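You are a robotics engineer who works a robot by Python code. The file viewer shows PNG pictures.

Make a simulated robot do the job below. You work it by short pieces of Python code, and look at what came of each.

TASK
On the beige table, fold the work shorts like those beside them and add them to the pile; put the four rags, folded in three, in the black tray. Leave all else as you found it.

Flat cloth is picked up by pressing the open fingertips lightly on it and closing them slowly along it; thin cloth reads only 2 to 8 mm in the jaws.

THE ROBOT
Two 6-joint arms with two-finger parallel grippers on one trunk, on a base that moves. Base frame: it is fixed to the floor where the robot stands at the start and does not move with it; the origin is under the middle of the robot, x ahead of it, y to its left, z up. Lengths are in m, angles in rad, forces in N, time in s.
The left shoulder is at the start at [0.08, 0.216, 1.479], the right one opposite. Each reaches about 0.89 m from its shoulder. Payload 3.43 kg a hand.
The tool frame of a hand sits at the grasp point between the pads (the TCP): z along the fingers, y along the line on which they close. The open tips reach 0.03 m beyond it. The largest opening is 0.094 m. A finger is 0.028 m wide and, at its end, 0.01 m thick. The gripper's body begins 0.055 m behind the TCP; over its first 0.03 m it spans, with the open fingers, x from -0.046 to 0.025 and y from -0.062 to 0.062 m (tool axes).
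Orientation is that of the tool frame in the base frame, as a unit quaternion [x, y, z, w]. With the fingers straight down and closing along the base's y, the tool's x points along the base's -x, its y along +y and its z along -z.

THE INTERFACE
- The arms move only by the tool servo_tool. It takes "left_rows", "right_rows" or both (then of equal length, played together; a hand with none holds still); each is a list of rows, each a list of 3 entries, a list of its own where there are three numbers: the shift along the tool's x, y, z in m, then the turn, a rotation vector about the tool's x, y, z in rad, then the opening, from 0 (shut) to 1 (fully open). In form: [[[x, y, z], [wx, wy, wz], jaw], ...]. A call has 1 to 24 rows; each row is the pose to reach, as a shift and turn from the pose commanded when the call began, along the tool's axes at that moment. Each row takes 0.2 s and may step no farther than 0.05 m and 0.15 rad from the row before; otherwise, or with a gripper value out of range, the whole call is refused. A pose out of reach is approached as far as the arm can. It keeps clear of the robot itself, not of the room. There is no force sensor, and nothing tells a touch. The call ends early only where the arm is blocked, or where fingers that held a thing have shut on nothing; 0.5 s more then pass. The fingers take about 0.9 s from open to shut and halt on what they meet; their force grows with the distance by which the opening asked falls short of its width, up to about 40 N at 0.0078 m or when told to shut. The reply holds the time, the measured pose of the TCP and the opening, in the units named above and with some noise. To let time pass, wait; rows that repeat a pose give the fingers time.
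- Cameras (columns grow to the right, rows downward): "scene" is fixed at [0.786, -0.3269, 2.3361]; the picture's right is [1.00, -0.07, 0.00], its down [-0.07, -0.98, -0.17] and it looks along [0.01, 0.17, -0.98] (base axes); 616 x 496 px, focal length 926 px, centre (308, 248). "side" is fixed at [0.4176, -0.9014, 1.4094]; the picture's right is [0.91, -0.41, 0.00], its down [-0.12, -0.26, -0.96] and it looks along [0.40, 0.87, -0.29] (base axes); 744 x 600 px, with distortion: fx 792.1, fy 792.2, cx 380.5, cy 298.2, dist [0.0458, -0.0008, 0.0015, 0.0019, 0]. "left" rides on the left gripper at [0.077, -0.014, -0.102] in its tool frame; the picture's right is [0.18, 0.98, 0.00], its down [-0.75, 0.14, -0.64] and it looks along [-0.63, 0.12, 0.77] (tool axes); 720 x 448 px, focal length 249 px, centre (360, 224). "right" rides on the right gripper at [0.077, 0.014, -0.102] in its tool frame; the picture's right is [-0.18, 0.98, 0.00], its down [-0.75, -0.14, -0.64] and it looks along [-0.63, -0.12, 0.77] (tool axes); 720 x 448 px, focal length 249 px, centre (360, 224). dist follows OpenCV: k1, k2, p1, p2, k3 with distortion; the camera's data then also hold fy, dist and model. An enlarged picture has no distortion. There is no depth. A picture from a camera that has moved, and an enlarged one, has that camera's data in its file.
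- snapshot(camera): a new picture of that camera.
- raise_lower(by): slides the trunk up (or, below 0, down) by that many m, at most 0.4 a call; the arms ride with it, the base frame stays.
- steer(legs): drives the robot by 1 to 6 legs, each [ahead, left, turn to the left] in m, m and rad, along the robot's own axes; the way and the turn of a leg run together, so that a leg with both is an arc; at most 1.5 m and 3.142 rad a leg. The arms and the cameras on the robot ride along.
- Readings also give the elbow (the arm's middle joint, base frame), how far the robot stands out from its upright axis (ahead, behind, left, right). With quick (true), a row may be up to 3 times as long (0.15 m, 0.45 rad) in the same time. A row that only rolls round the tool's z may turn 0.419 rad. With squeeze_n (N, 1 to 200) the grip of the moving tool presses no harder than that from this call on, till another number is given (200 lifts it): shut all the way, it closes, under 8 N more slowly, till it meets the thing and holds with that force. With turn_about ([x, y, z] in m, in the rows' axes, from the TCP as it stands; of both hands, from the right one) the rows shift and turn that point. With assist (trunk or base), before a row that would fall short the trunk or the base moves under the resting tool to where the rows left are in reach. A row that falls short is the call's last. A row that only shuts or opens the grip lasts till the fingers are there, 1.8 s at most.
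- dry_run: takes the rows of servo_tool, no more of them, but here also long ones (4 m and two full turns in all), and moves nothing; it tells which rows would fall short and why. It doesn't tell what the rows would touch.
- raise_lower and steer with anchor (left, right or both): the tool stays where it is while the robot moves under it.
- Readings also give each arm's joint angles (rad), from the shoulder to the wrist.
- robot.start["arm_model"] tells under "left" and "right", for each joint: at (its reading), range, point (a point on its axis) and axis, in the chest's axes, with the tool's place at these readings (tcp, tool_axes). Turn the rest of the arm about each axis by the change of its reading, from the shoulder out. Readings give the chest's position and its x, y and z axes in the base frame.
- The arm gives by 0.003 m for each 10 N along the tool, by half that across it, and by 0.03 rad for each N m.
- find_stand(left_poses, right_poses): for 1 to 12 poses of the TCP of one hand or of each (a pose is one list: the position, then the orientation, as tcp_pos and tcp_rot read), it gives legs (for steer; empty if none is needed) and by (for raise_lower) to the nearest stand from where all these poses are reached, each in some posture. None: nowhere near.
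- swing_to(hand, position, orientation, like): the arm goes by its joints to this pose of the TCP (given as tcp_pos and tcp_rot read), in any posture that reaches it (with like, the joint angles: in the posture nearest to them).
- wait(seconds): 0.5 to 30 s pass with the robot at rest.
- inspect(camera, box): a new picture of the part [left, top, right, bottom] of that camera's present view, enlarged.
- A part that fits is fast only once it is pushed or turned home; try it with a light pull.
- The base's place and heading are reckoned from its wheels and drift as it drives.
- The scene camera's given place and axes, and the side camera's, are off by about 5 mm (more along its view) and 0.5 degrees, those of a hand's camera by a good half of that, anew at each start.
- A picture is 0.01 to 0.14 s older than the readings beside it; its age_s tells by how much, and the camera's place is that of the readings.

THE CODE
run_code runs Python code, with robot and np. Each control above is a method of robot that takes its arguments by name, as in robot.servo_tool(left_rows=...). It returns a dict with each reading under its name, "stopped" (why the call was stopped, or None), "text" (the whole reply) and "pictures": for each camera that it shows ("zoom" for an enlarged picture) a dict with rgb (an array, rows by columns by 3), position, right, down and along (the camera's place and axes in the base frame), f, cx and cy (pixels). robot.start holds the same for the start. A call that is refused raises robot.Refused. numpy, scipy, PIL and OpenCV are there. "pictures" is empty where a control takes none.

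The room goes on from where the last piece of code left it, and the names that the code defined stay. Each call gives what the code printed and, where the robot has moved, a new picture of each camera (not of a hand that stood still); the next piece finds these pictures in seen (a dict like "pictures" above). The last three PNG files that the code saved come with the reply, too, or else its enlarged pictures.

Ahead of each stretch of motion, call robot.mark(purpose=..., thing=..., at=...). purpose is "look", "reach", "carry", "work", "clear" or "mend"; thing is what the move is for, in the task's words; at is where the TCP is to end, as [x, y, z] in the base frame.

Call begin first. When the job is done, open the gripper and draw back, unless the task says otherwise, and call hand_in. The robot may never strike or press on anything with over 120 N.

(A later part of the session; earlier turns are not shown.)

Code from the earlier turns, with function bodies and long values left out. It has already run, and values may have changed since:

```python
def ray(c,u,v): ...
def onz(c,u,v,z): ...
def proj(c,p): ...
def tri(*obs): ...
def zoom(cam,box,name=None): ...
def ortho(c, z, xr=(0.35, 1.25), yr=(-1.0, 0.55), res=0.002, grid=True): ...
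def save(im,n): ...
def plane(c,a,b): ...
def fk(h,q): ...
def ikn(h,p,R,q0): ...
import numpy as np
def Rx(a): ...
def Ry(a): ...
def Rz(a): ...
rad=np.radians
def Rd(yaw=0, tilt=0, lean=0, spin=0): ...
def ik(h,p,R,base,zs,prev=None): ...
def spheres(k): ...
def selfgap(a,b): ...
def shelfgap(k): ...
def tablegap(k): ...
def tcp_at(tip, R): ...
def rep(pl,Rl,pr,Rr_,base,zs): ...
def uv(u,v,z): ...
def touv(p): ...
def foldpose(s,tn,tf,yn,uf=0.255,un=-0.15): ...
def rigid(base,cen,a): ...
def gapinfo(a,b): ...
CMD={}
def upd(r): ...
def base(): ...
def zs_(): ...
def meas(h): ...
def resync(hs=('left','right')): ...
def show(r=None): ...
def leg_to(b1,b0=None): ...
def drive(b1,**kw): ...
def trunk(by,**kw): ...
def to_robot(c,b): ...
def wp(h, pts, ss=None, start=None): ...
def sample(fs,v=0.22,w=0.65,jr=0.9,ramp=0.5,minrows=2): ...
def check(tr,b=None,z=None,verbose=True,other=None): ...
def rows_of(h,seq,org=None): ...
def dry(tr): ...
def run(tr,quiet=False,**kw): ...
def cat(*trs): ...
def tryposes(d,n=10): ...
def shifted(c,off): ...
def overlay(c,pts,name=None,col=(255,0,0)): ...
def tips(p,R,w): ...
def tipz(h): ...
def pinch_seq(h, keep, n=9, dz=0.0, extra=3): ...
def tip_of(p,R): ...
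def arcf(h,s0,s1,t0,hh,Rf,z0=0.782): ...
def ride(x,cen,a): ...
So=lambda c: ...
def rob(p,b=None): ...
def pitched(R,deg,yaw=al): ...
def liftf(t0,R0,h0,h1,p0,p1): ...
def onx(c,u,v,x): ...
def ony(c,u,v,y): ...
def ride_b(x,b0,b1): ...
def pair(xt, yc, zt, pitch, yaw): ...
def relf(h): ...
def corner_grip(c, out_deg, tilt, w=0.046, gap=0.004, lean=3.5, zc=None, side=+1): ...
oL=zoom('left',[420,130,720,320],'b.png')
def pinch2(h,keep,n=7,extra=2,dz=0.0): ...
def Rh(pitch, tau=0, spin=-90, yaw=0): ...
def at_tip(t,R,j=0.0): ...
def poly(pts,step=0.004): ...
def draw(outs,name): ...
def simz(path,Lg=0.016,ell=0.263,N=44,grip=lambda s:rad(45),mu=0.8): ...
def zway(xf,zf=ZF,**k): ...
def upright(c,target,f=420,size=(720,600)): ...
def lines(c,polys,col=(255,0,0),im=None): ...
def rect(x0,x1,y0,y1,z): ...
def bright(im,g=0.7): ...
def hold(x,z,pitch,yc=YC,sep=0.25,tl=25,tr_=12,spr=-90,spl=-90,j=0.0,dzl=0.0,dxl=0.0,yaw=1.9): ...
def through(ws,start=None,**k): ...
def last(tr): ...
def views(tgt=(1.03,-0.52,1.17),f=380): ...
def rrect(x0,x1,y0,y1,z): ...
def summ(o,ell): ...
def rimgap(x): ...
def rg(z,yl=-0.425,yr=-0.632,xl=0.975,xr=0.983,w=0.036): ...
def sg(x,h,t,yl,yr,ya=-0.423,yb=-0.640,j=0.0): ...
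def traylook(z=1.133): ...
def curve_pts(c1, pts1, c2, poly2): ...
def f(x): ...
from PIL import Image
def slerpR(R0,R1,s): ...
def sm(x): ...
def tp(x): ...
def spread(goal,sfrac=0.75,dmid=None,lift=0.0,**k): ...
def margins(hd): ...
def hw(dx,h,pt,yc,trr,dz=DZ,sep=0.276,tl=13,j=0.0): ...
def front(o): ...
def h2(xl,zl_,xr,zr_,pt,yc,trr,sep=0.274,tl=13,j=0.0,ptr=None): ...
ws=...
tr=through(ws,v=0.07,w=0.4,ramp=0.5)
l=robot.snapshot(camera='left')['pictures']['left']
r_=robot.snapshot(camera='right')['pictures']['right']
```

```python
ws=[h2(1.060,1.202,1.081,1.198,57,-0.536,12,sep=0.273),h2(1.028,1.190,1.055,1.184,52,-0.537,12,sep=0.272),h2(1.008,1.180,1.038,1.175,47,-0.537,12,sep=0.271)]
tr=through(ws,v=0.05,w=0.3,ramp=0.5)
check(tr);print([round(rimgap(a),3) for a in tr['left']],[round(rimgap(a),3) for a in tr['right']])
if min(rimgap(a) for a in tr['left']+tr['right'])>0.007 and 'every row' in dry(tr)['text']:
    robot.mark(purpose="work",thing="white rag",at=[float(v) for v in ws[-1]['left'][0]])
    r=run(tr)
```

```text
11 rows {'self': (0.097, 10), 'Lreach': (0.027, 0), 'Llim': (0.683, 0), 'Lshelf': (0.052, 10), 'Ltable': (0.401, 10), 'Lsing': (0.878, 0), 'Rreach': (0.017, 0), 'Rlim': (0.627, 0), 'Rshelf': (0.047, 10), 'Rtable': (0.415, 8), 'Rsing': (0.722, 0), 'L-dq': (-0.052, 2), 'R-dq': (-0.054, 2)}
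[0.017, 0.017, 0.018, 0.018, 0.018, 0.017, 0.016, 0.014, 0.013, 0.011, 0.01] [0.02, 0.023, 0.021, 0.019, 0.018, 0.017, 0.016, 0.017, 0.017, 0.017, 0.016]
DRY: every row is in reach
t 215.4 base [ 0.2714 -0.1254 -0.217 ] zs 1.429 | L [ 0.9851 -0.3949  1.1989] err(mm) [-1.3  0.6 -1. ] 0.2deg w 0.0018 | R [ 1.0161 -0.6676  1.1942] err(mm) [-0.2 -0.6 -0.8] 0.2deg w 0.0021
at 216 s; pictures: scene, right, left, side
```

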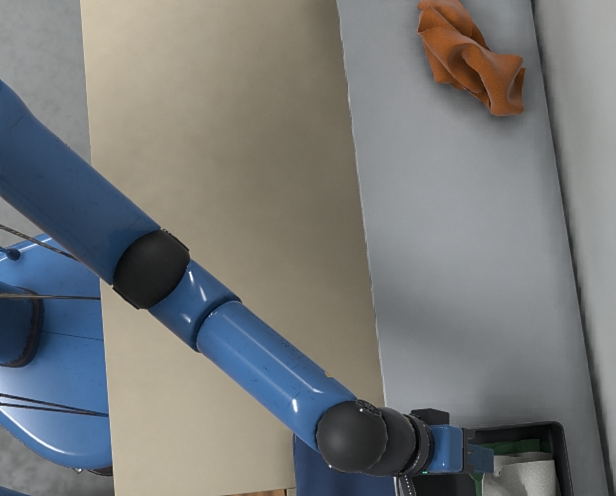

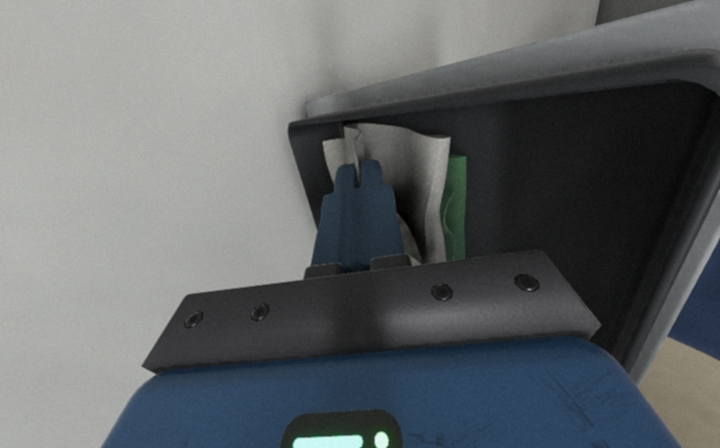

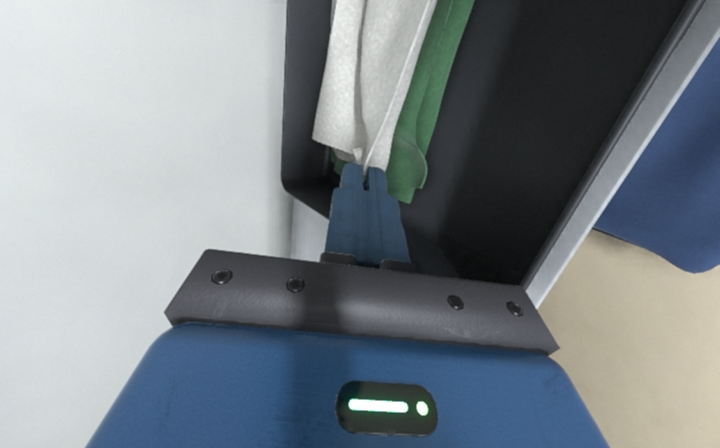

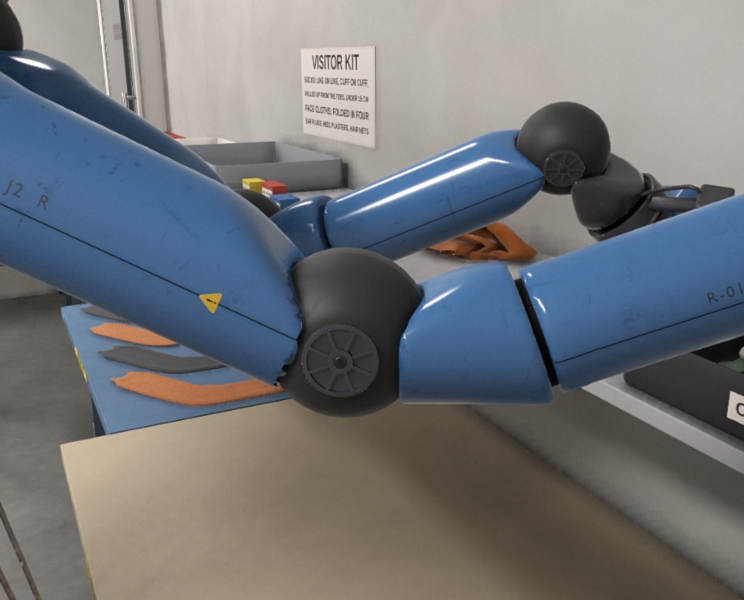

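```python
zl=zoom('left',[280,60,460,220],'a.png');zr=zoom('right',[300,100,480,230],'b.png');zs=So(zoom('scene',[460,426,570,496],'c.png'))
```

```text
at 216 s; pictures: a.png, b.png, c.png
```

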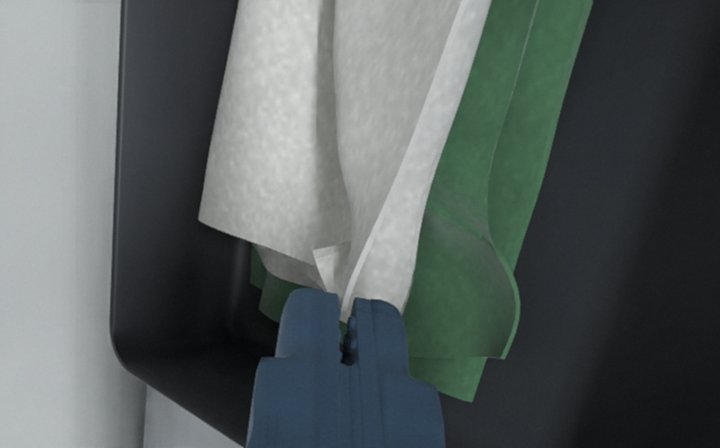

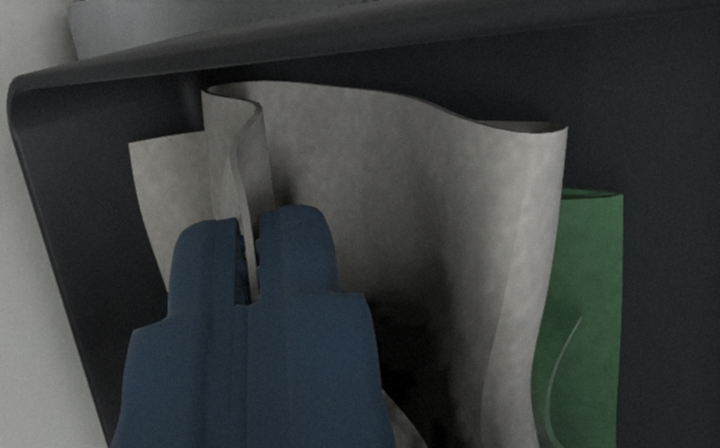

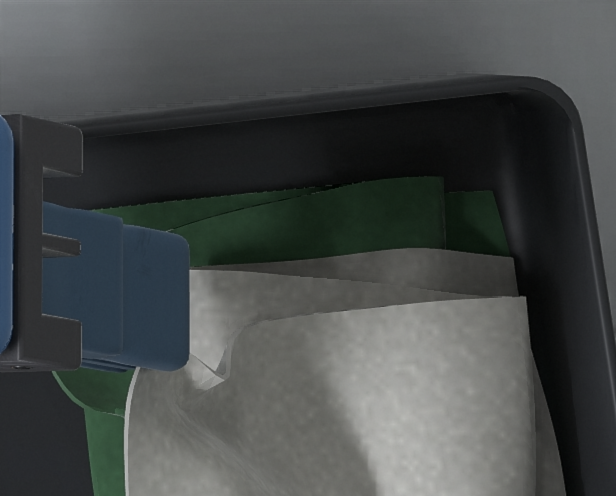

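```python
for z in (1.14,1.15,1.16): print(z,'farfold R',onz(zr,203,90,z),'S',onz(zr,262,110,z),'near',onz(zr,567,128,z),'free',onz(zr,129,142,z))
print('far fold L',tri((zl,198,220),(zs,526,297)),'tuck',tri((zl,313,250),(zs,205,392)))
print('top edge L',[onz(zs,u,v,1.172).round(3) for u,v in [(135,375),(126,430),(126,490)]])
```

```text
1.14 farfold R [ 1.0896 -0.6998  1.14  ] S [ 1.0701 -0.6956  1.14  ] near [ 0.9985 -0.6938  1.14  ] free [ 1.1261 -0.6869  1.14  ]
1.15 farfold R [ 1.076  -0.7018  1.15  ] S [ 1.0581 -0.698   1.15  ] near [ 0.9924 -0.6963  1.15  ] free [ 1.1096 -0.69    1.15  ]
1.16 farfold R [ 1.0625 -0.7039  1.16  ] S [ 1.0461 -0.7004  1.16  ] near [ 0.9862 -0.6989  1.16  ] free [ 1.093  -0.6931  1.16  ]
far fold L (array([ 1.0933, -0.4088,  1.1545]), [0.0025, 0.0025]) tuck (array([ 1.0142, -0.4223,  1.1844]), [0.0019, 0.0019])
top edge L [array([ 1.003, -0.42 ,  1.172]), array([ 0.999, -0.432,  1.172]), array([ 0.998, -0.444,  1.172])]
at 216 s; pictures: none, as the robot has not moved
```

```python
def h3(tl_,tr__,pt,j,tl=13,trr=12): return dict(left=at_tip(tl_,Rh(pt,tl,90,1.9),j),right=at_tip(tr__,Rh(pt,trr,90,1.9),j))
a=h3((1.003,-0.406,1.179),(1.022,-0.672,1.174),46,0)
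t1=through([a],v=0.04,w=0.3,ramp=0.4)
b=h3((1.002,-0.406,1.182),(1.021,-0.672,1.177),46,0.22)
t2=dict(left=[(a['left'][0]+(b['left'][0]-a['left'][0])*s,a['left'][1],0.22*s) for s in (0.5,1,1,1)],right=[(a['right'][0]+(b['right'][0]-a['right'][0])*s,a['right'][1],0.22*s) for s in (0.5,1,1,1)])
c=h3((0.980,-0.406,1.197),(0.997,-0.672,1.194),46,0.25)
d=h3((0.955,-0.400,1.25),(0.965,-0.660,1.25),46,0.3)
t3=through([c,d],start=b,v=0.1,w=0.4,ramp=0.5)
for t in (t1,t2,t3): print([round(rimgap(x),3) for x in t['left']],[round(rimgap(x),3) for x in t['right']])
check(cat(cat(t1,t2),t3))
```

```text
[0.011, 0.012, 0.013, 0.013] [0.015, 0.011, 0.007, 0.006]
[0.013, 0.013, 0.013, 0.013] [0.007, 0.009, 0.009, 0.009]
[0.013, 0.015, 0.018, 0.021, 0.029, 0.039, 0.048, 0.052] [0.011, 0.018, 0.02, 0.025, 0.036, 0.048, 0.054, 0.057]
16 rows {'self': (0.094, 15), 'Lreach': (0.064, 3), 'Llim': (0.489, 15), 'Lshelf': (0.051, 2), 'Ltable': (0.392, 11), 'Lsing': (1.249, 0), 'Rreach': (0.049, 0), 'Rlim': (0.509, 15), 'Rshelf': (0.046, 2), 'Rtable': (0.385, 12), 'Rsing': (1.119, 0), 'L-dq': (-0.053, 10), 'R-dq': (-0.074, 10)}
at 216 s; pictures: none, as the robot has not moved
```

```python
a=h3((1.003,-0.406,1.178),(1.022,-0.672,1.173),42,0)
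t1=through([a],v=0.04,w=0.3,ramp=0.4)
b=h3((1.002,-0.406,1.181),(1.021,-0.672,1.176),42,0.22)
t2=dict(left=[(a['left'][0]+(b['left'][0]-a['left'][0])*s,a['left'][1],0.22*s) for s in (0.5,1,1,1)],right=[(a['right'][0]+(b['right'][0]-a['right'][0])*s,a['right'][1],0.22*s) for s in (0.5,1,1,1)])
c=h3((0.980,-0.406,1.198),(0.997,-0.672,1.195),42,0.25)
d=h3((0.960,-0.395,1.26),(0.965,-0.650,1.26),44,0.3)
t3=through([c,d],start=b,v=0.1,w=0.4,ramp=0.5)
print(min(rimgap(x) for t in (t1,t2,t3) for x in t['left']+t['right']))
robot.mark(purpose="work",thing="white rag",at=[float(v) for v in a['right'][0]])
r=run(t1)
robot.mark(purpose="clear",thing="white rag",at=[float(v) for v in d['right'][0]])
r=run(cat(t2,t3))
```

```text
0.011110036869827913
t 216.8 base [ 0.2714 -0.1254 -0.217 ] zs 1.429 | L [ 0.9824 -0.4     1.1986] err(mm) [-0.8 -0.1 -1.1] 0.2deg w 0.0018 | R [ 1.0022 -0.6669  1.1943] err(mm) [ 0.  -0.5 -0.5] 0.2deg w 0.0021
t 219.5 base [ 0.2714 -0.1253 -0.217 ] zs 1.429 | L [ 0.9386 -0.3885  1.2802] err(mm) [-0.9  0.4 -0.8] 0.5deg w 0.0279 | R [ 0.9447 -0.6448  1.28  ] err(mm) [ 0.3 -0.4 -1.1] 0.4deg w 0.0282
at 220 s; pictures: scene, right, left, side
```

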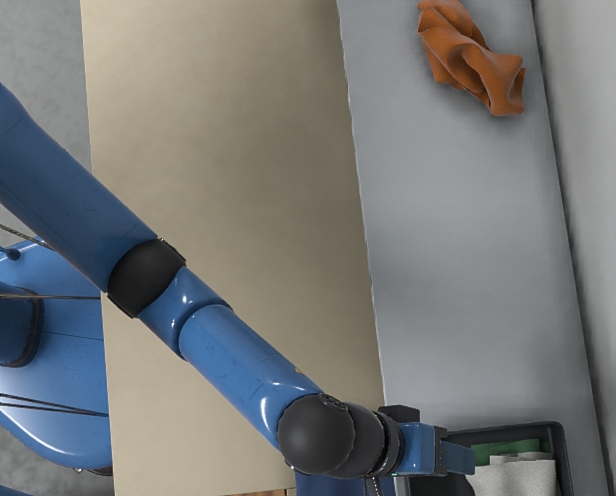

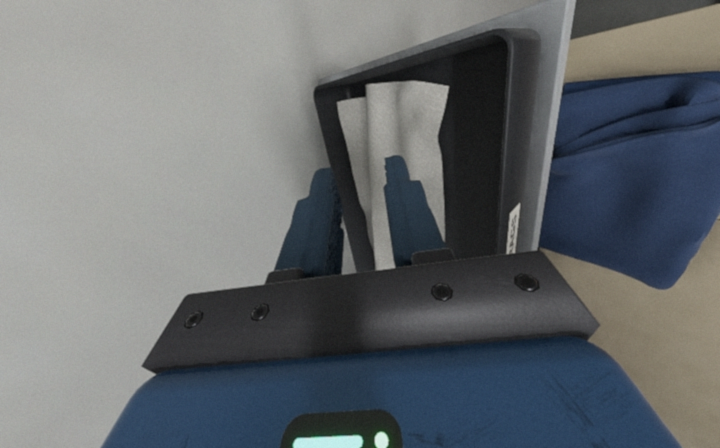

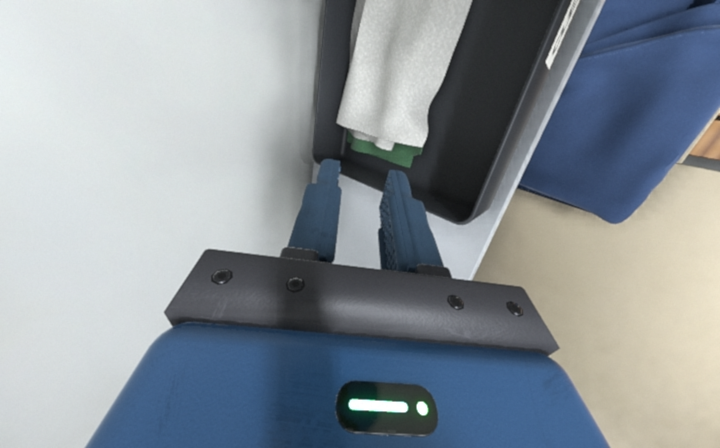

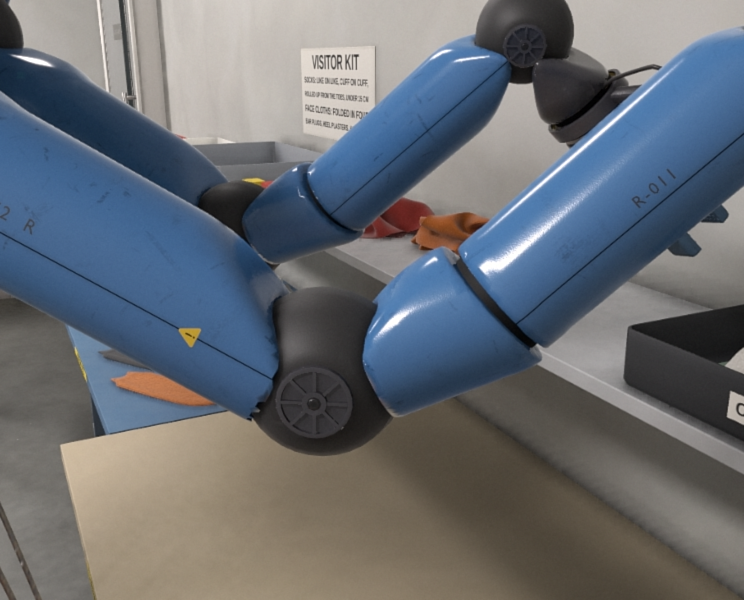

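```python
zl=zoom('left',[300,0,500,180],'a.png');zr=zoom('right',[300,60,480,280],'b.png');zs=So(zoom('scene',[440,416,570,496],'c.png'))
```

```text
at 220 s; pictures: a.png, b.png, c.png
```

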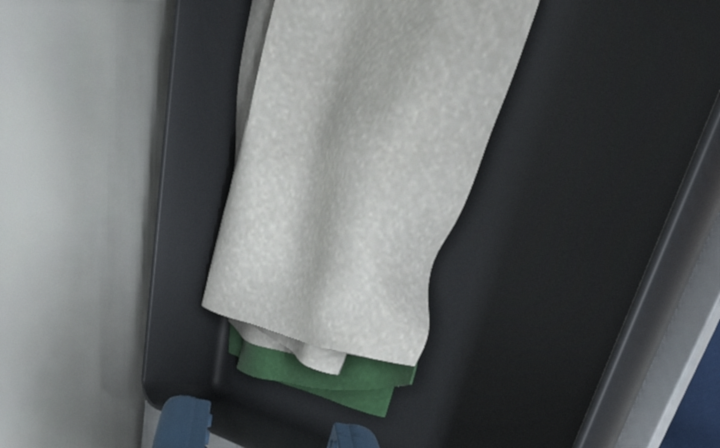

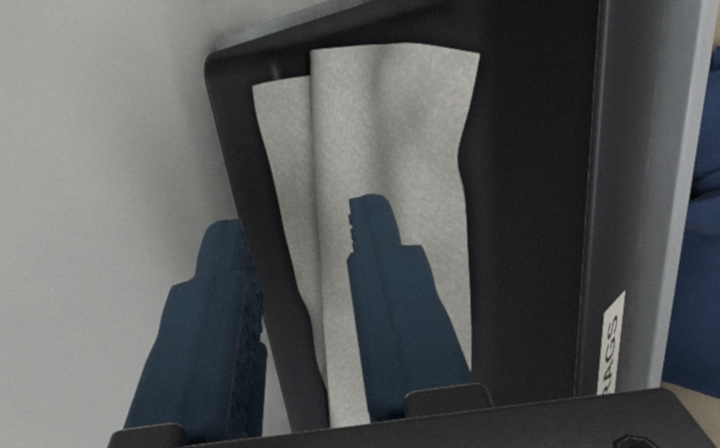

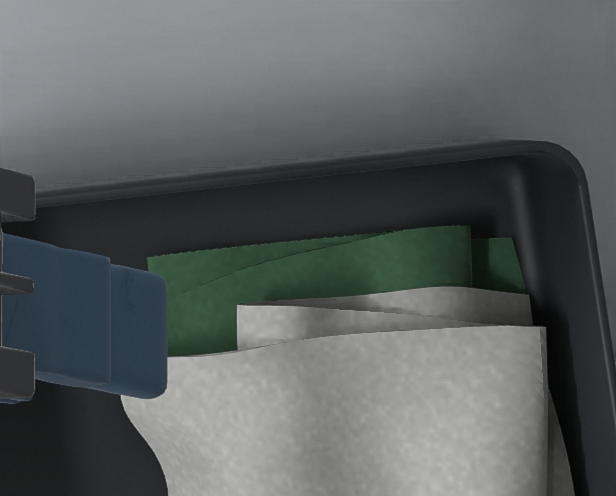

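```python
print('L far',tri((zl,202,305),(zs,546,327)),'near fold',tri((zl,340,374),(zs,237,305)))
for z in (1.145,1.155):
    print(z,'top edge',[onz(zl,u,v,z).round(3) for u,v in [(416,365),(430,320),(432,265),(470,190),(538,5)]],[onz(zr,u,v,z).round(3) for u,v in [(471,370),(467,250),(458,160),(480,54)]])
    print(z,'rear',[onz(zl,u,v,z).round(3) for u,v in [(202,305),(235,170),(238,90),(250,5)]],[onz(zr,u,v,z).round(3) for u,v in [(328,410),(300,295),(275,180),(252,85),(310,50)]])
zo=So(zoom('scene',[405,0,545,125],'a.png'))
zo2=So(zoom('side',[350,180,550,280],'b.png'))
Image.fromarray(oL['rgb']).save('c.png')
```

```text
L far (array([ 1.0957, -0.4089,  1.1521]), [0.0025, 0.0025]) near fold (array([ 1.0164, -0.3987,  1.1441]), [0.0018, 0.0018])
1.145 top edge [array([ 0.982, -0.41 ,  1.145]), array([ 0.983, -0.427,  1.145]), array([ 0.988, -0.445,  1.145]), array([ 0.983, -0.47 ,  1.145]), array([ 0.98 , -0.519,  1.145])] [array([ 0.973, -0.54 ,  1.145]), array([ 0.976, -0.608,  1.145]), array([ 0.98 , -0.65 ,  1.145]), array([ 0.97 , -0.691,  1.145])]
1.145 rear [array([ 1.102, -0.405,  1.145]), array([ 1.094, -0.463,  1.145]), array([ 1.1  , -0.492,  1.145]), array([ 1.101, -0.52 ,  1.145])] [array([ 1.094, -0.459,  1.145]), array([ 1.104, -0.556,  1.145]), array([ 1.109, -0.636,  1.145]), array([ 1.114, -0.691,  1.145]), array([ 1.063, -0.703,  1.145])]
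1.155 top edge [array([ 0.978, -0.412,  1.155]), array([ 0.978, -0.428,  1.155]), array([ 0.983, -0.445,  1.155]), array([ 0.978, -0.469,  1.155]), array([ 0.975, -0.516,  1.155])] [array([ 0.968, -0.548,  1.155]), array([ 0.97 , -0.613,  1.155]), array([ 0.974, -0.652,  1.155]), array([ 0.965, -0.691,  1.155])]
1.155 rear [array([ 1.092, -0.407,  1.155]), array([ 1.085, -0.463,  1.155]), array([ 1.09 , -0.49 ,  1.155]), array([ 1.091, -0.517,  1.155])] [array([ 1.083, -0.471,  1.155]), array([ 1.092, -0.563,  1.155]), array([ 1.097, -0.639,  1.155]), array([ 1.102, -0.691,  1.155]), array([ 1.053, -0.703,  1.155])]
at 220 s; pictures: a.png, b.png, c.png
```

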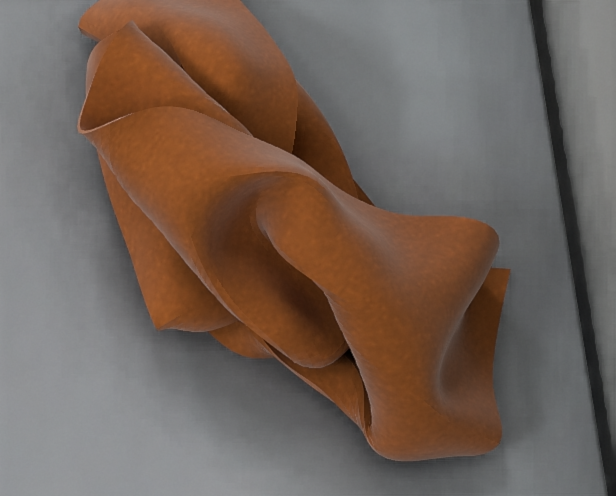

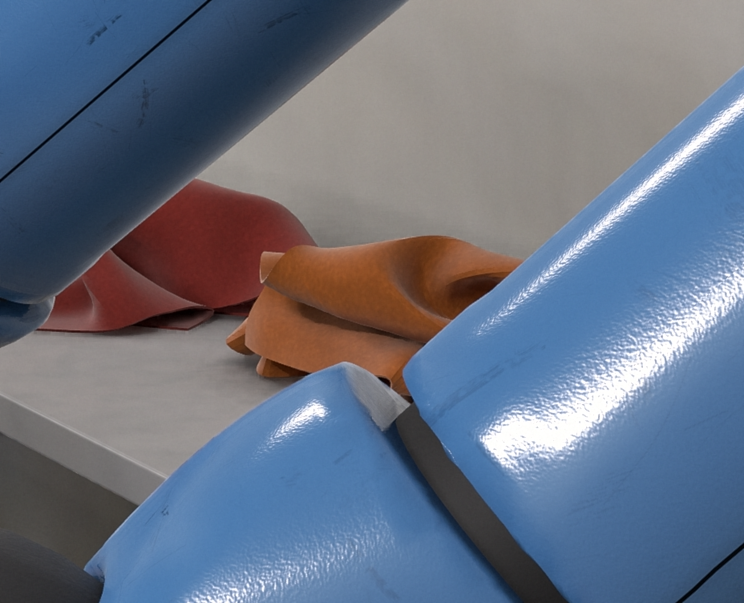

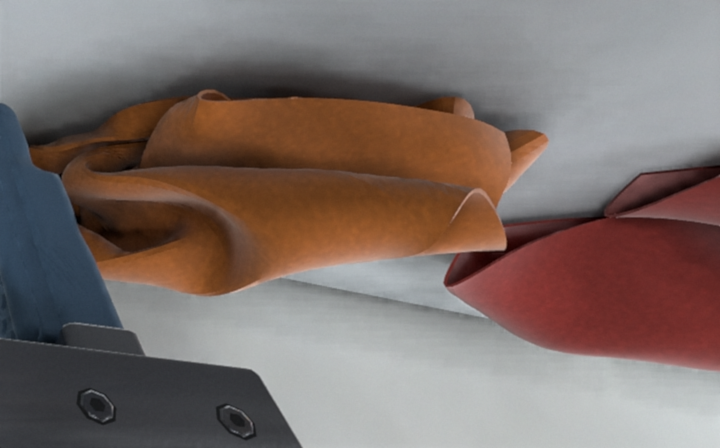

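```python
print('corner',tri((zo,133,22),(oL,507,250)),tri((zo,133,22),(zo2,261,252)),tri((zo,133,22),(zo2,261,252),(oL,507,250)))
print('curl',tri((zo,80,128),(oL,476,190),(zo2,262,283)))
print('tip',tri((zo,80,25),(oL,548,140),(zo2,226,343)))
print('far corner',onz(zo,510,268,1.122),onz(zo,510,268,1.14))
print(oL['position'])
zo3=So(zoom('scene',[410,0,480,50],'a.png'))
zo4=So(zoom('side',[400,205,460,255],'b.png'))
```

```text
corner (array([0.9938, 0.195 , 1.1712]), [0.0028, 0.0028]) (array([0.9942, 0.1946, 1.1708]), [0.0023, 0.0023]) (array([0.9933, 0.1953, 1.171 ]), [0.0034, 0.0012, 0.0023])
curl (array([0.9743, 0.1601, 1.1666]), [0.0017, 0.0022, 0.0009])
tip (array([0.984 , 0.2131, 1.1302]), [0.0013, 0.0026, 0.0016])
far corner [1.1267 0.1152 1.122 ] [1.1218 0.1086 1.14  ]
[ 0.8635 -0.0183  1.2633]
at 220 s; pictures: a.png, b.png
```

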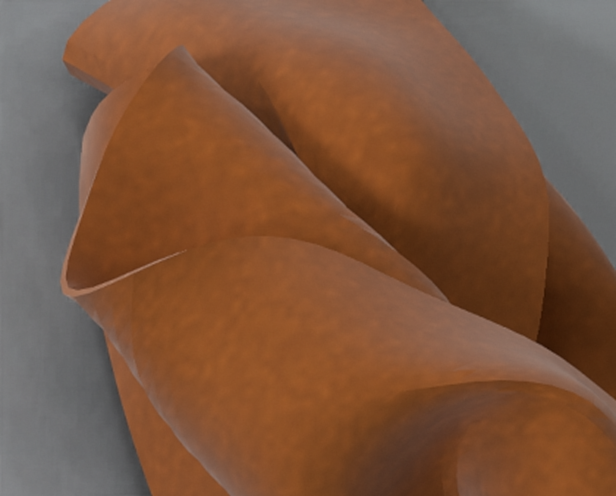

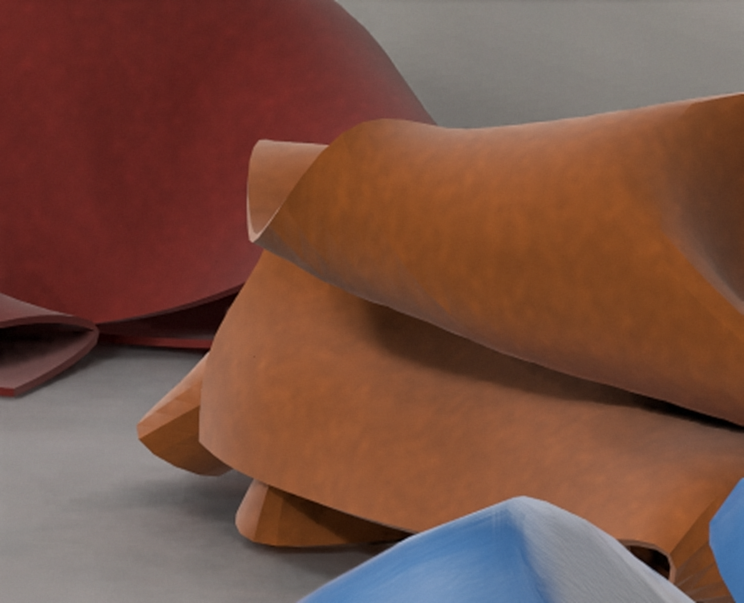

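```python
zq=So(zoom('side',[355,205,425,255],'a.png'))
print(tri((zo2,188,329),(oL,640,173)),tri((zo2,214,312),(oL,606,214)))
print('red tip',tri((oL,446,285),(zo2,330,262)), onz(oL,446,285,1.13))
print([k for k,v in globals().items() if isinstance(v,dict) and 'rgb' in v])
```

```text
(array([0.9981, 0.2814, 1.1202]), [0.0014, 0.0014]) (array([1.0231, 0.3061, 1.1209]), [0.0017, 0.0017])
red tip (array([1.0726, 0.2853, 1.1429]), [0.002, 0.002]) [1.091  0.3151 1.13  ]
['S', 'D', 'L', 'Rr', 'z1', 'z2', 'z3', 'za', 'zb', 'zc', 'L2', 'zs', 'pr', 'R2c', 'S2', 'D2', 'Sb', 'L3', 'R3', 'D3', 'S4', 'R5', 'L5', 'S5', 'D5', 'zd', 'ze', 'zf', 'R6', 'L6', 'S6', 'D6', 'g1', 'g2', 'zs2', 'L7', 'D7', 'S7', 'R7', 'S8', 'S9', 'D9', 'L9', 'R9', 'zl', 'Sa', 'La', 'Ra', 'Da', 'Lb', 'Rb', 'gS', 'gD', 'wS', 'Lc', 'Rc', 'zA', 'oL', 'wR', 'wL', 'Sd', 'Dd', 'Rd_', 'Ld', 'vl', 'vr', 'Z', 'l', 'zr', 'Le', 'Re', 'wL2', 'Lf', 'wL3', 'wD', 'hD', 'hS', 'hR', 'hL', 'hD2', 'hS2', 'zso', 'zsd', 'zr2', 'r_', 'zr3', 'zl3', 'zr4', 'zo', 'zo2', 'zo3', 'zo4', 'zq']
at 220 s; pictures: a.png
```

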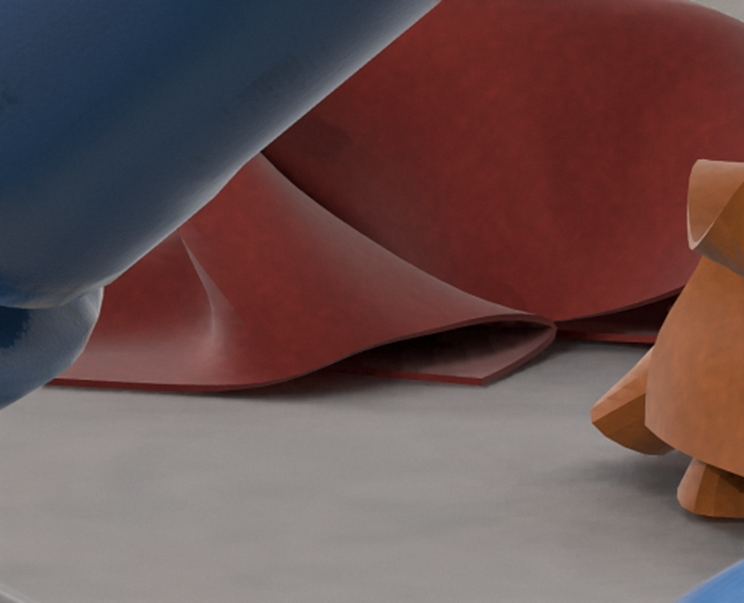

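```python
zr_old=zr
gl=at_tip((1.0,0.275,1.25),Rd(0,35),0.42)
gr=at_tip((1.021,-0.655,1.19),Rh(40,12,90,1.9),0.3)
ml=at_tip((0.965,-0.05,1.295),slerpR(CMD['left'][1],gl[1],0.5),0.36)
mr=at_tip((0.997,-0.653,1.228),Rh(42,12,90,1.9),0.3)
tr=through([dict(left=ml,right=mr),dict(left=gl,right=gr)],v=0.22,w=0.7,ramp=0.6)
check(tr);print(min(rimgap(x) for x in tr['right']))
if 'every row' in dry(tr)['text']:
    robot.mark(purpose="reach",thing="red rag",at=[float(v) for v in gl[0]])
    r=run(tr)
```

```text
19 rows {'self': (0.099, 0), 'Lreach': (0.111, 0), 'Llim': (-0.116, 11), 'Lshelf': (0.124, 18), 'Ltable': (0.365, 9), 'Lsing': (1.58, 0), 'Rreach': (0.056, 18), 'Rlim': (0.456, 0), 'Rshelf': (0.063, 18), 'Rtable': (0.398, 0), 'Rsing': (1.305, 18), 'L-dq': (-0.156, 15), 'R-dq': (-0.025, 12)}
0.03216567573364749
DRY: left hand would fall short: row 8, 9, 10, 11, 12, 13, 14, 15, 16, 17 (row 8: joint 5 at its end (1 is at the shoulder); short by 0.008 m and 0.017 rad; another posture of the arm reaches the last pose; with assist the robot looks for a place from which the rows are in reach)
at 220 s; pictures: scene, side
```

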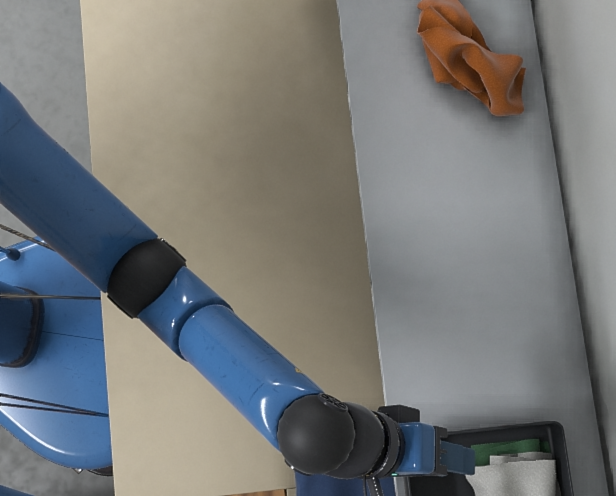

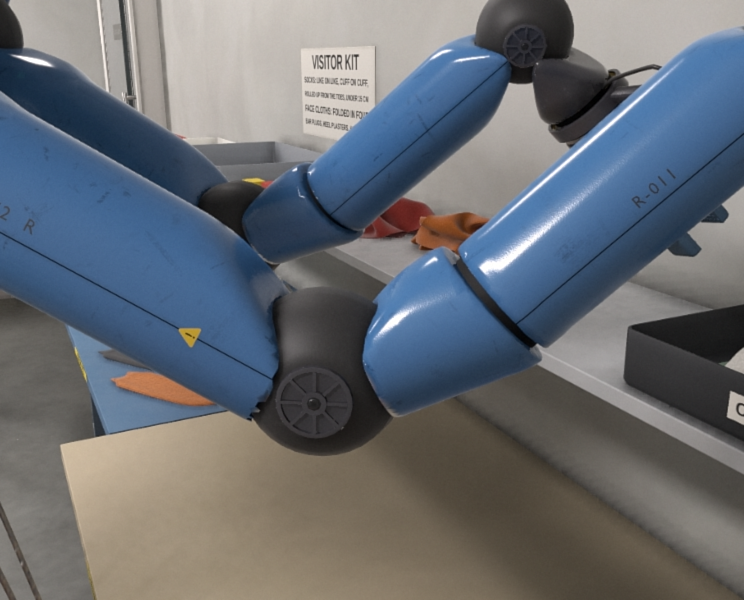

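```python
for tl_,zz in ((42,1.235),(46,1.24)):
    gl=at_tip((1.005,0.275,zz),Rd(0,tl_),0.42)
    ml=at_tip((1.0,-0.05,1.275),Rz(rad(-5))@Ry(rad(-50))@Rd(50),0.36)
    tr=through([dict(left=ml,right=mr),dict(left=gl,right=gr)],v=0.22,w=0.7,ramp=0.6)
    check(tr)
for tl_ in (30,35,40):
    check(dict(left=[at_tip((0.998,0.295,1.12),Rd(0,tl_),0.42)]*2))
```

```text
19 rows {'self': (0.099, 0), 'Lreach': (0.11, 0), 'Llim': (0.173, 13), 'Lshelf': (0.108, 18), 'Ltable': (0.331, 10), 'Lsing': (1.573, 0), 'Rreach': (0.056, 18), 'Rlim': (0.456, 0), 'Rshelf': (0.063, 18), 'Rtable': (0.398, 0), 'Rsing': (1.305, 18), 'L-dq': (-0.155, 15), 'R-dq': (-0.025, 12)}
19 rows {'self': (0.099, 0), 'Lreach': (0.11, 0), 'Llim': (0.2, 12), 'Lshelf': (0.112, 18), 'Ltable': (0.329, 12), 'Lsing': (1.572, 0), 'Rreach': (0.056, 18), 'Rlim': (0.456, 0), 'Rshelf': (0.063, 18), 'Rtable': (0.398, 0), 'Rsing': (1.305, 18), 'L-dq': (-0.154, 15), 'R-dq': (-0.025, 12)}
2 rows {'self': (0.358, 0), 'Lreach': (0.138, 0), 'Llim': (0.302, 0), 'Lshelf': (-0.005, 1), 'Ltable': (0.334, 0), 'Lsing': (1.705, 1), 'L-dq': (-0.0, 1)}
2 rows {'self': (0.357, 0), 'Lreach': (0.151, 0), 'Llim': (0.373, 0), 'Lshelf': (-0.006, 0), 'Ltable': (0.321, 1), 'Lsing': (1.634, 1), 'L-dq': (-0.0, 1)}
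2 rows {'self': (0.356, 0), 'Lreach': (0.163, 1), 'Llim': (0.452, 0), 'Lshelf': (-0.007, 0), 'Ltable': (0.309, 1), 'Lsing': (1.555, 1), 'L-dq': (-0.0, 1)}
at 220 s; pictures: none, as the robot has not moved
```

```python
gl=at_tip((1.005,0.275,1.235),Rd(0,42),0.42)
tr=through([dict(left=ml,right=mr),dict(left=gl,right=gr)],v=0.22,w=0.7,ramp=0.6)
if 'every row' in dry(tr)['text']:
    robot.mark(purpose="reach",thing="red rag",at=[float(v) for v in gl[0]])
    r=run(tr)
```

```text
DRY: every row is in reach
t 223.9 base [ 0.2714 -0.1254 -0.217 ] zs 1.429 | L [0.9808 0.2754 1.2563] err(mm) [-4.1  0.4 -1. ] 0.4deg w 0.0399 | R [ 1.0024 -0.6496  1.2115] err(mm) [ 0.5 -0.2 -1. ] 0.3deg w 0.0282
at 224 s; pictures: scene, right, left, side
```

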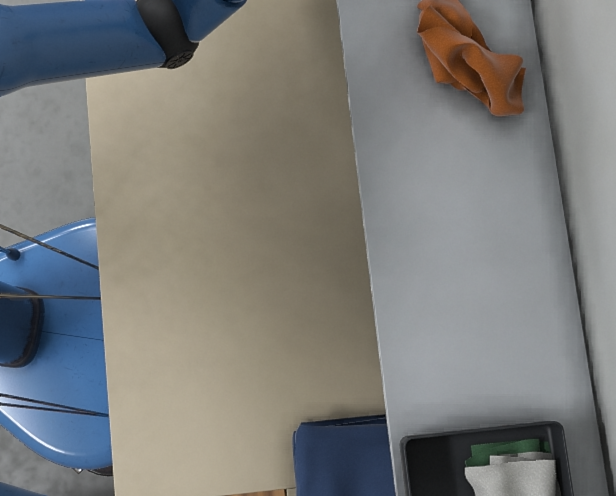

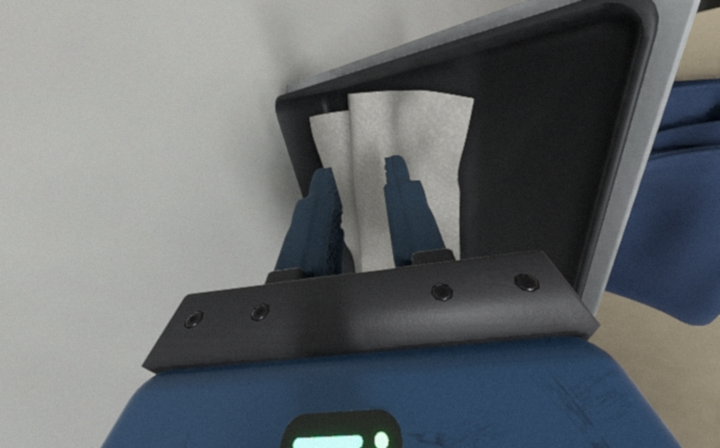

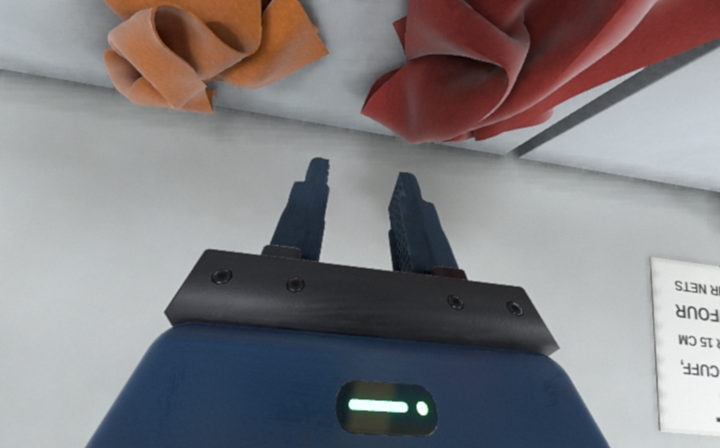

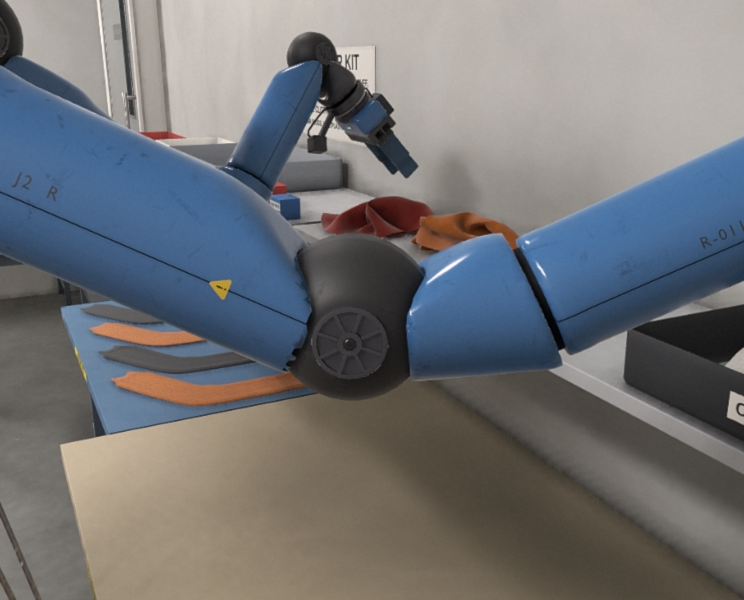

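```python
zr=zoom('right',[290,70,500,280],'a.png')
l=robot.snapshot(camera='left')['pictures']['left']
v1=upright(l,(1.03,0.33,1.13),f=520);save(bright(v1),'b.png')
v2=upright(l,(1.05,0.17,1.13),f=560);save(bright(v2),'c.png')
lR=l
```

```text
Traceback (most recent call last):
  File "code150", line 3, in <module>
    v1=upright(l,(1.03,0.33,1.13),f=520);save(bright(v1),'b.png')
                                              ~~~~~~^^^^
  File "code69", line 19, in bright
    def bright(im,g=0.7): return (255*(im/255.)**g).astype(np.uint8)
                                       ~~^~~~~
TypeError: unsupported operand type(s) for /: 'dict' and 'float'
at 224 s; pictures: a.png
```

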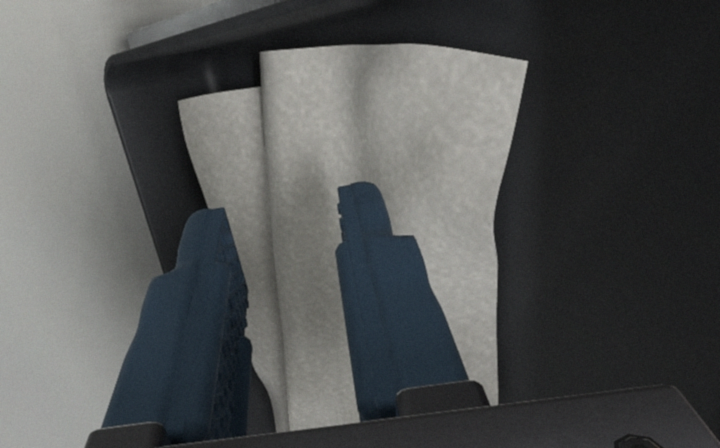

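```python
v1=upright(l,(1.03,0.33,1.13),f=520);save(bright(v1['rgb']),'b.png')
v2=upright(l,(1.05,0.17,1.13),f=560);save(bright(v2['rgb']),'c.png')
lR=l
print('corner',tri((zr_old,480,54),(zr,528,61)),'far',tri((zr_old,310,50),(zr,260,52)),'free',tri((zr_old,252,85),(zr,178,100)))
print('notch',tri((zr_old,458,160),(zr,494,225)),'hump',tri((zr_old,412,42),(zr,412,43)))
```

```text
corner (array([ 0.9785, -0.6901,  1.1297]), [0.0002, 0.0002]) far (array([ 1.067 , -0.7029,  1.1411]), [0.0, 0.0]) free (array([ 1.1029, -0.6912,  1.1542]), [0.0001, 0.0001])
notch (array([ 0.9785, -0.6506,  1.1479]), [0.0001, 0.0001]) hump (array([ 1.0178, -0.6982,  1.122 ]), [0.0002, 0.0002])
at 224 s; pictures: b.png, c.png
```

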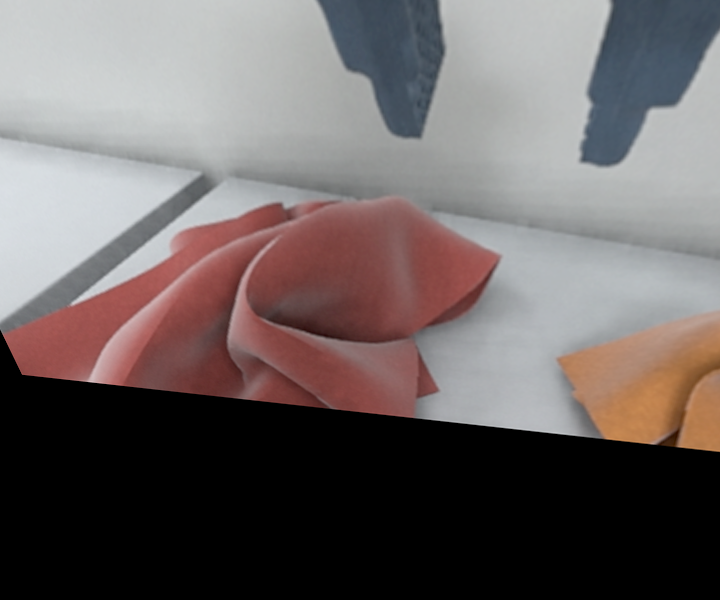

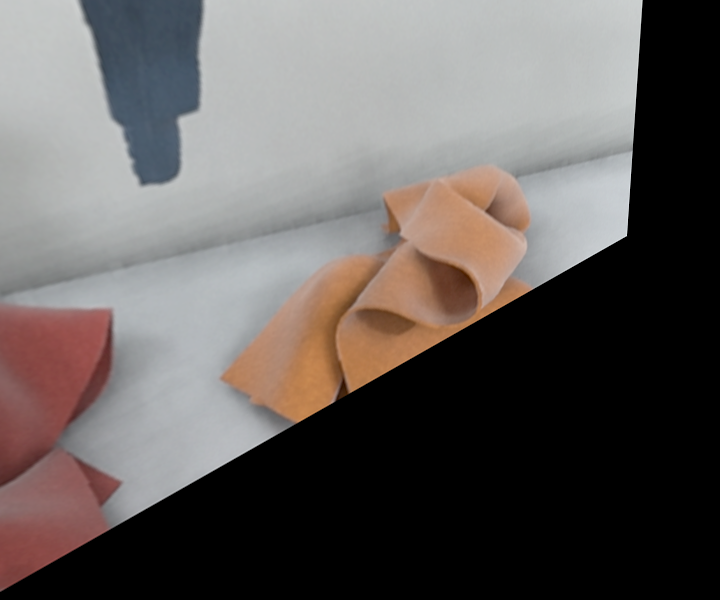

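```python
Rp=Rh(35,10,90,1.9)
a=at_tip((1.021,-0.657,1.158),Rp,0.3);b=at_tip((1.036,-0.657,1.1565),Rp,0.3);c=at_tip((1.051,-0.657,1.156),Rp,0.3)
t1=through([dict(right=a)],v=0.05,w=0.3,ramp=0.4)
t2=through([dict(right=b),dict(right=c)],start=dict(right=a),v=0.03,ramp=0.4)
check(cat(t1,t2));print([round(rimgap(x),3) for x in t1['right']+t2['right']])
print('low point',tp(a)+Rp[:,1]*0.024*np.sign(-Rp[2,1]))
robot.mark(purpose="mend",thing="white rag",at=[float(v) for v in c[0]])
r=run(t1)
zr=zoom('right',[290,70,500,280],'a.png')
```

```text
14 rows {'self': (0.358, 0), 'Rreach': (0.009, 13), 'Rlim': (0.507, 13), 'Rshelf': (0.03, 10), 'Rtable': (0.417, 10), 'Rsing': (1.11, 13), 'R-dq': (-0.057, 11)}
[0.03, 0.026, 0.021, 0.016, 0.012, 0.01, 0.011, 0.013, 0.016, 0.02, 0.024, 0.027, 0.031, 0.032]
low point [ 1.0014 -0.6577  1.1442]
t 225.5 base [ 0.2714 -0.1254 -0.217 ] zs 1.429 | L [0.9808 0.2751 1.2562] err(mm) [-4.1  0.1 -1.1] 0.4deg w 0.0399 | R [ 1.0039 -0.6522  1.1814] err(mm) [ 0.   0.2 -0.8] 0.5deg w 0.0282
at 226 s; pictures: scene, right, side, a.png
```

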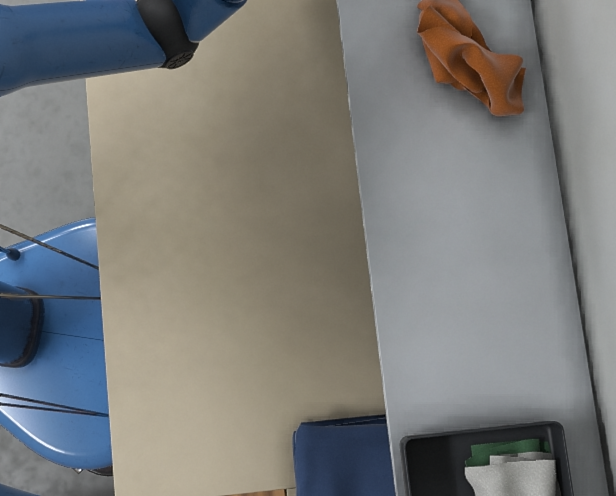

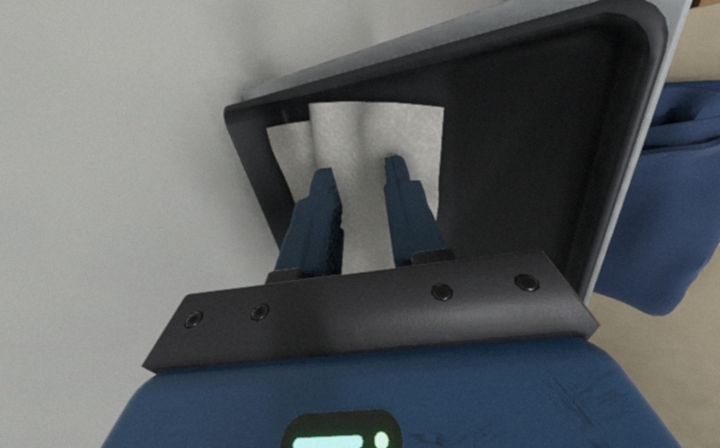

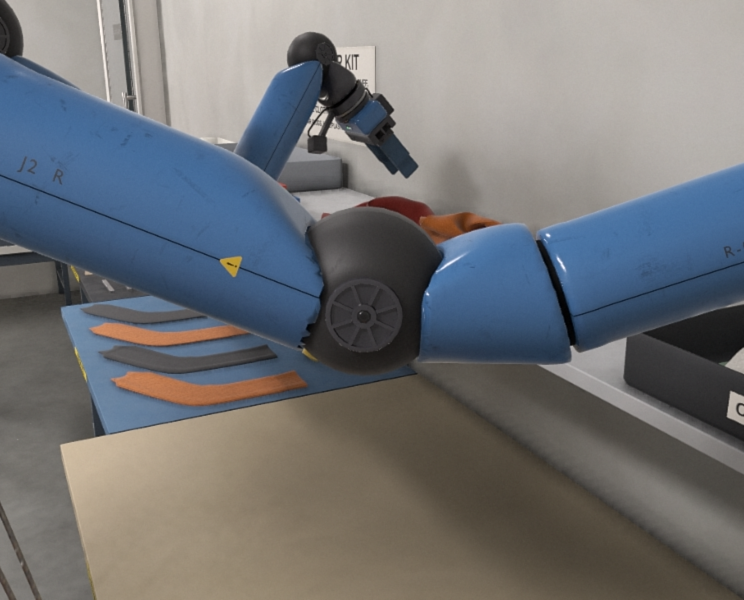

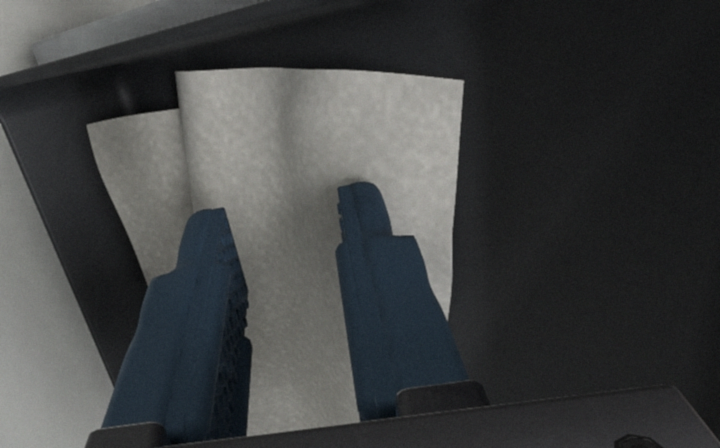

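```python
r=run(t2)
zr=zoom('right',[290,70,500,280],'a.png')
```

```text
t 227.5 base [ 0.2714 -0.1254 -0.217 ] zs 1.429 | L [0.9808 0.2752 1.2562] err(mm) [-4.1  0.2 -1.1] 0.4deg w 0.0399 | R [ 1.034  -0.6528  1.1794] err(mm) [ 0.1 -0.4 -0.8] 0.6deg w 0.0282
at 228 s; pictures: scene, right, side, a.png
```

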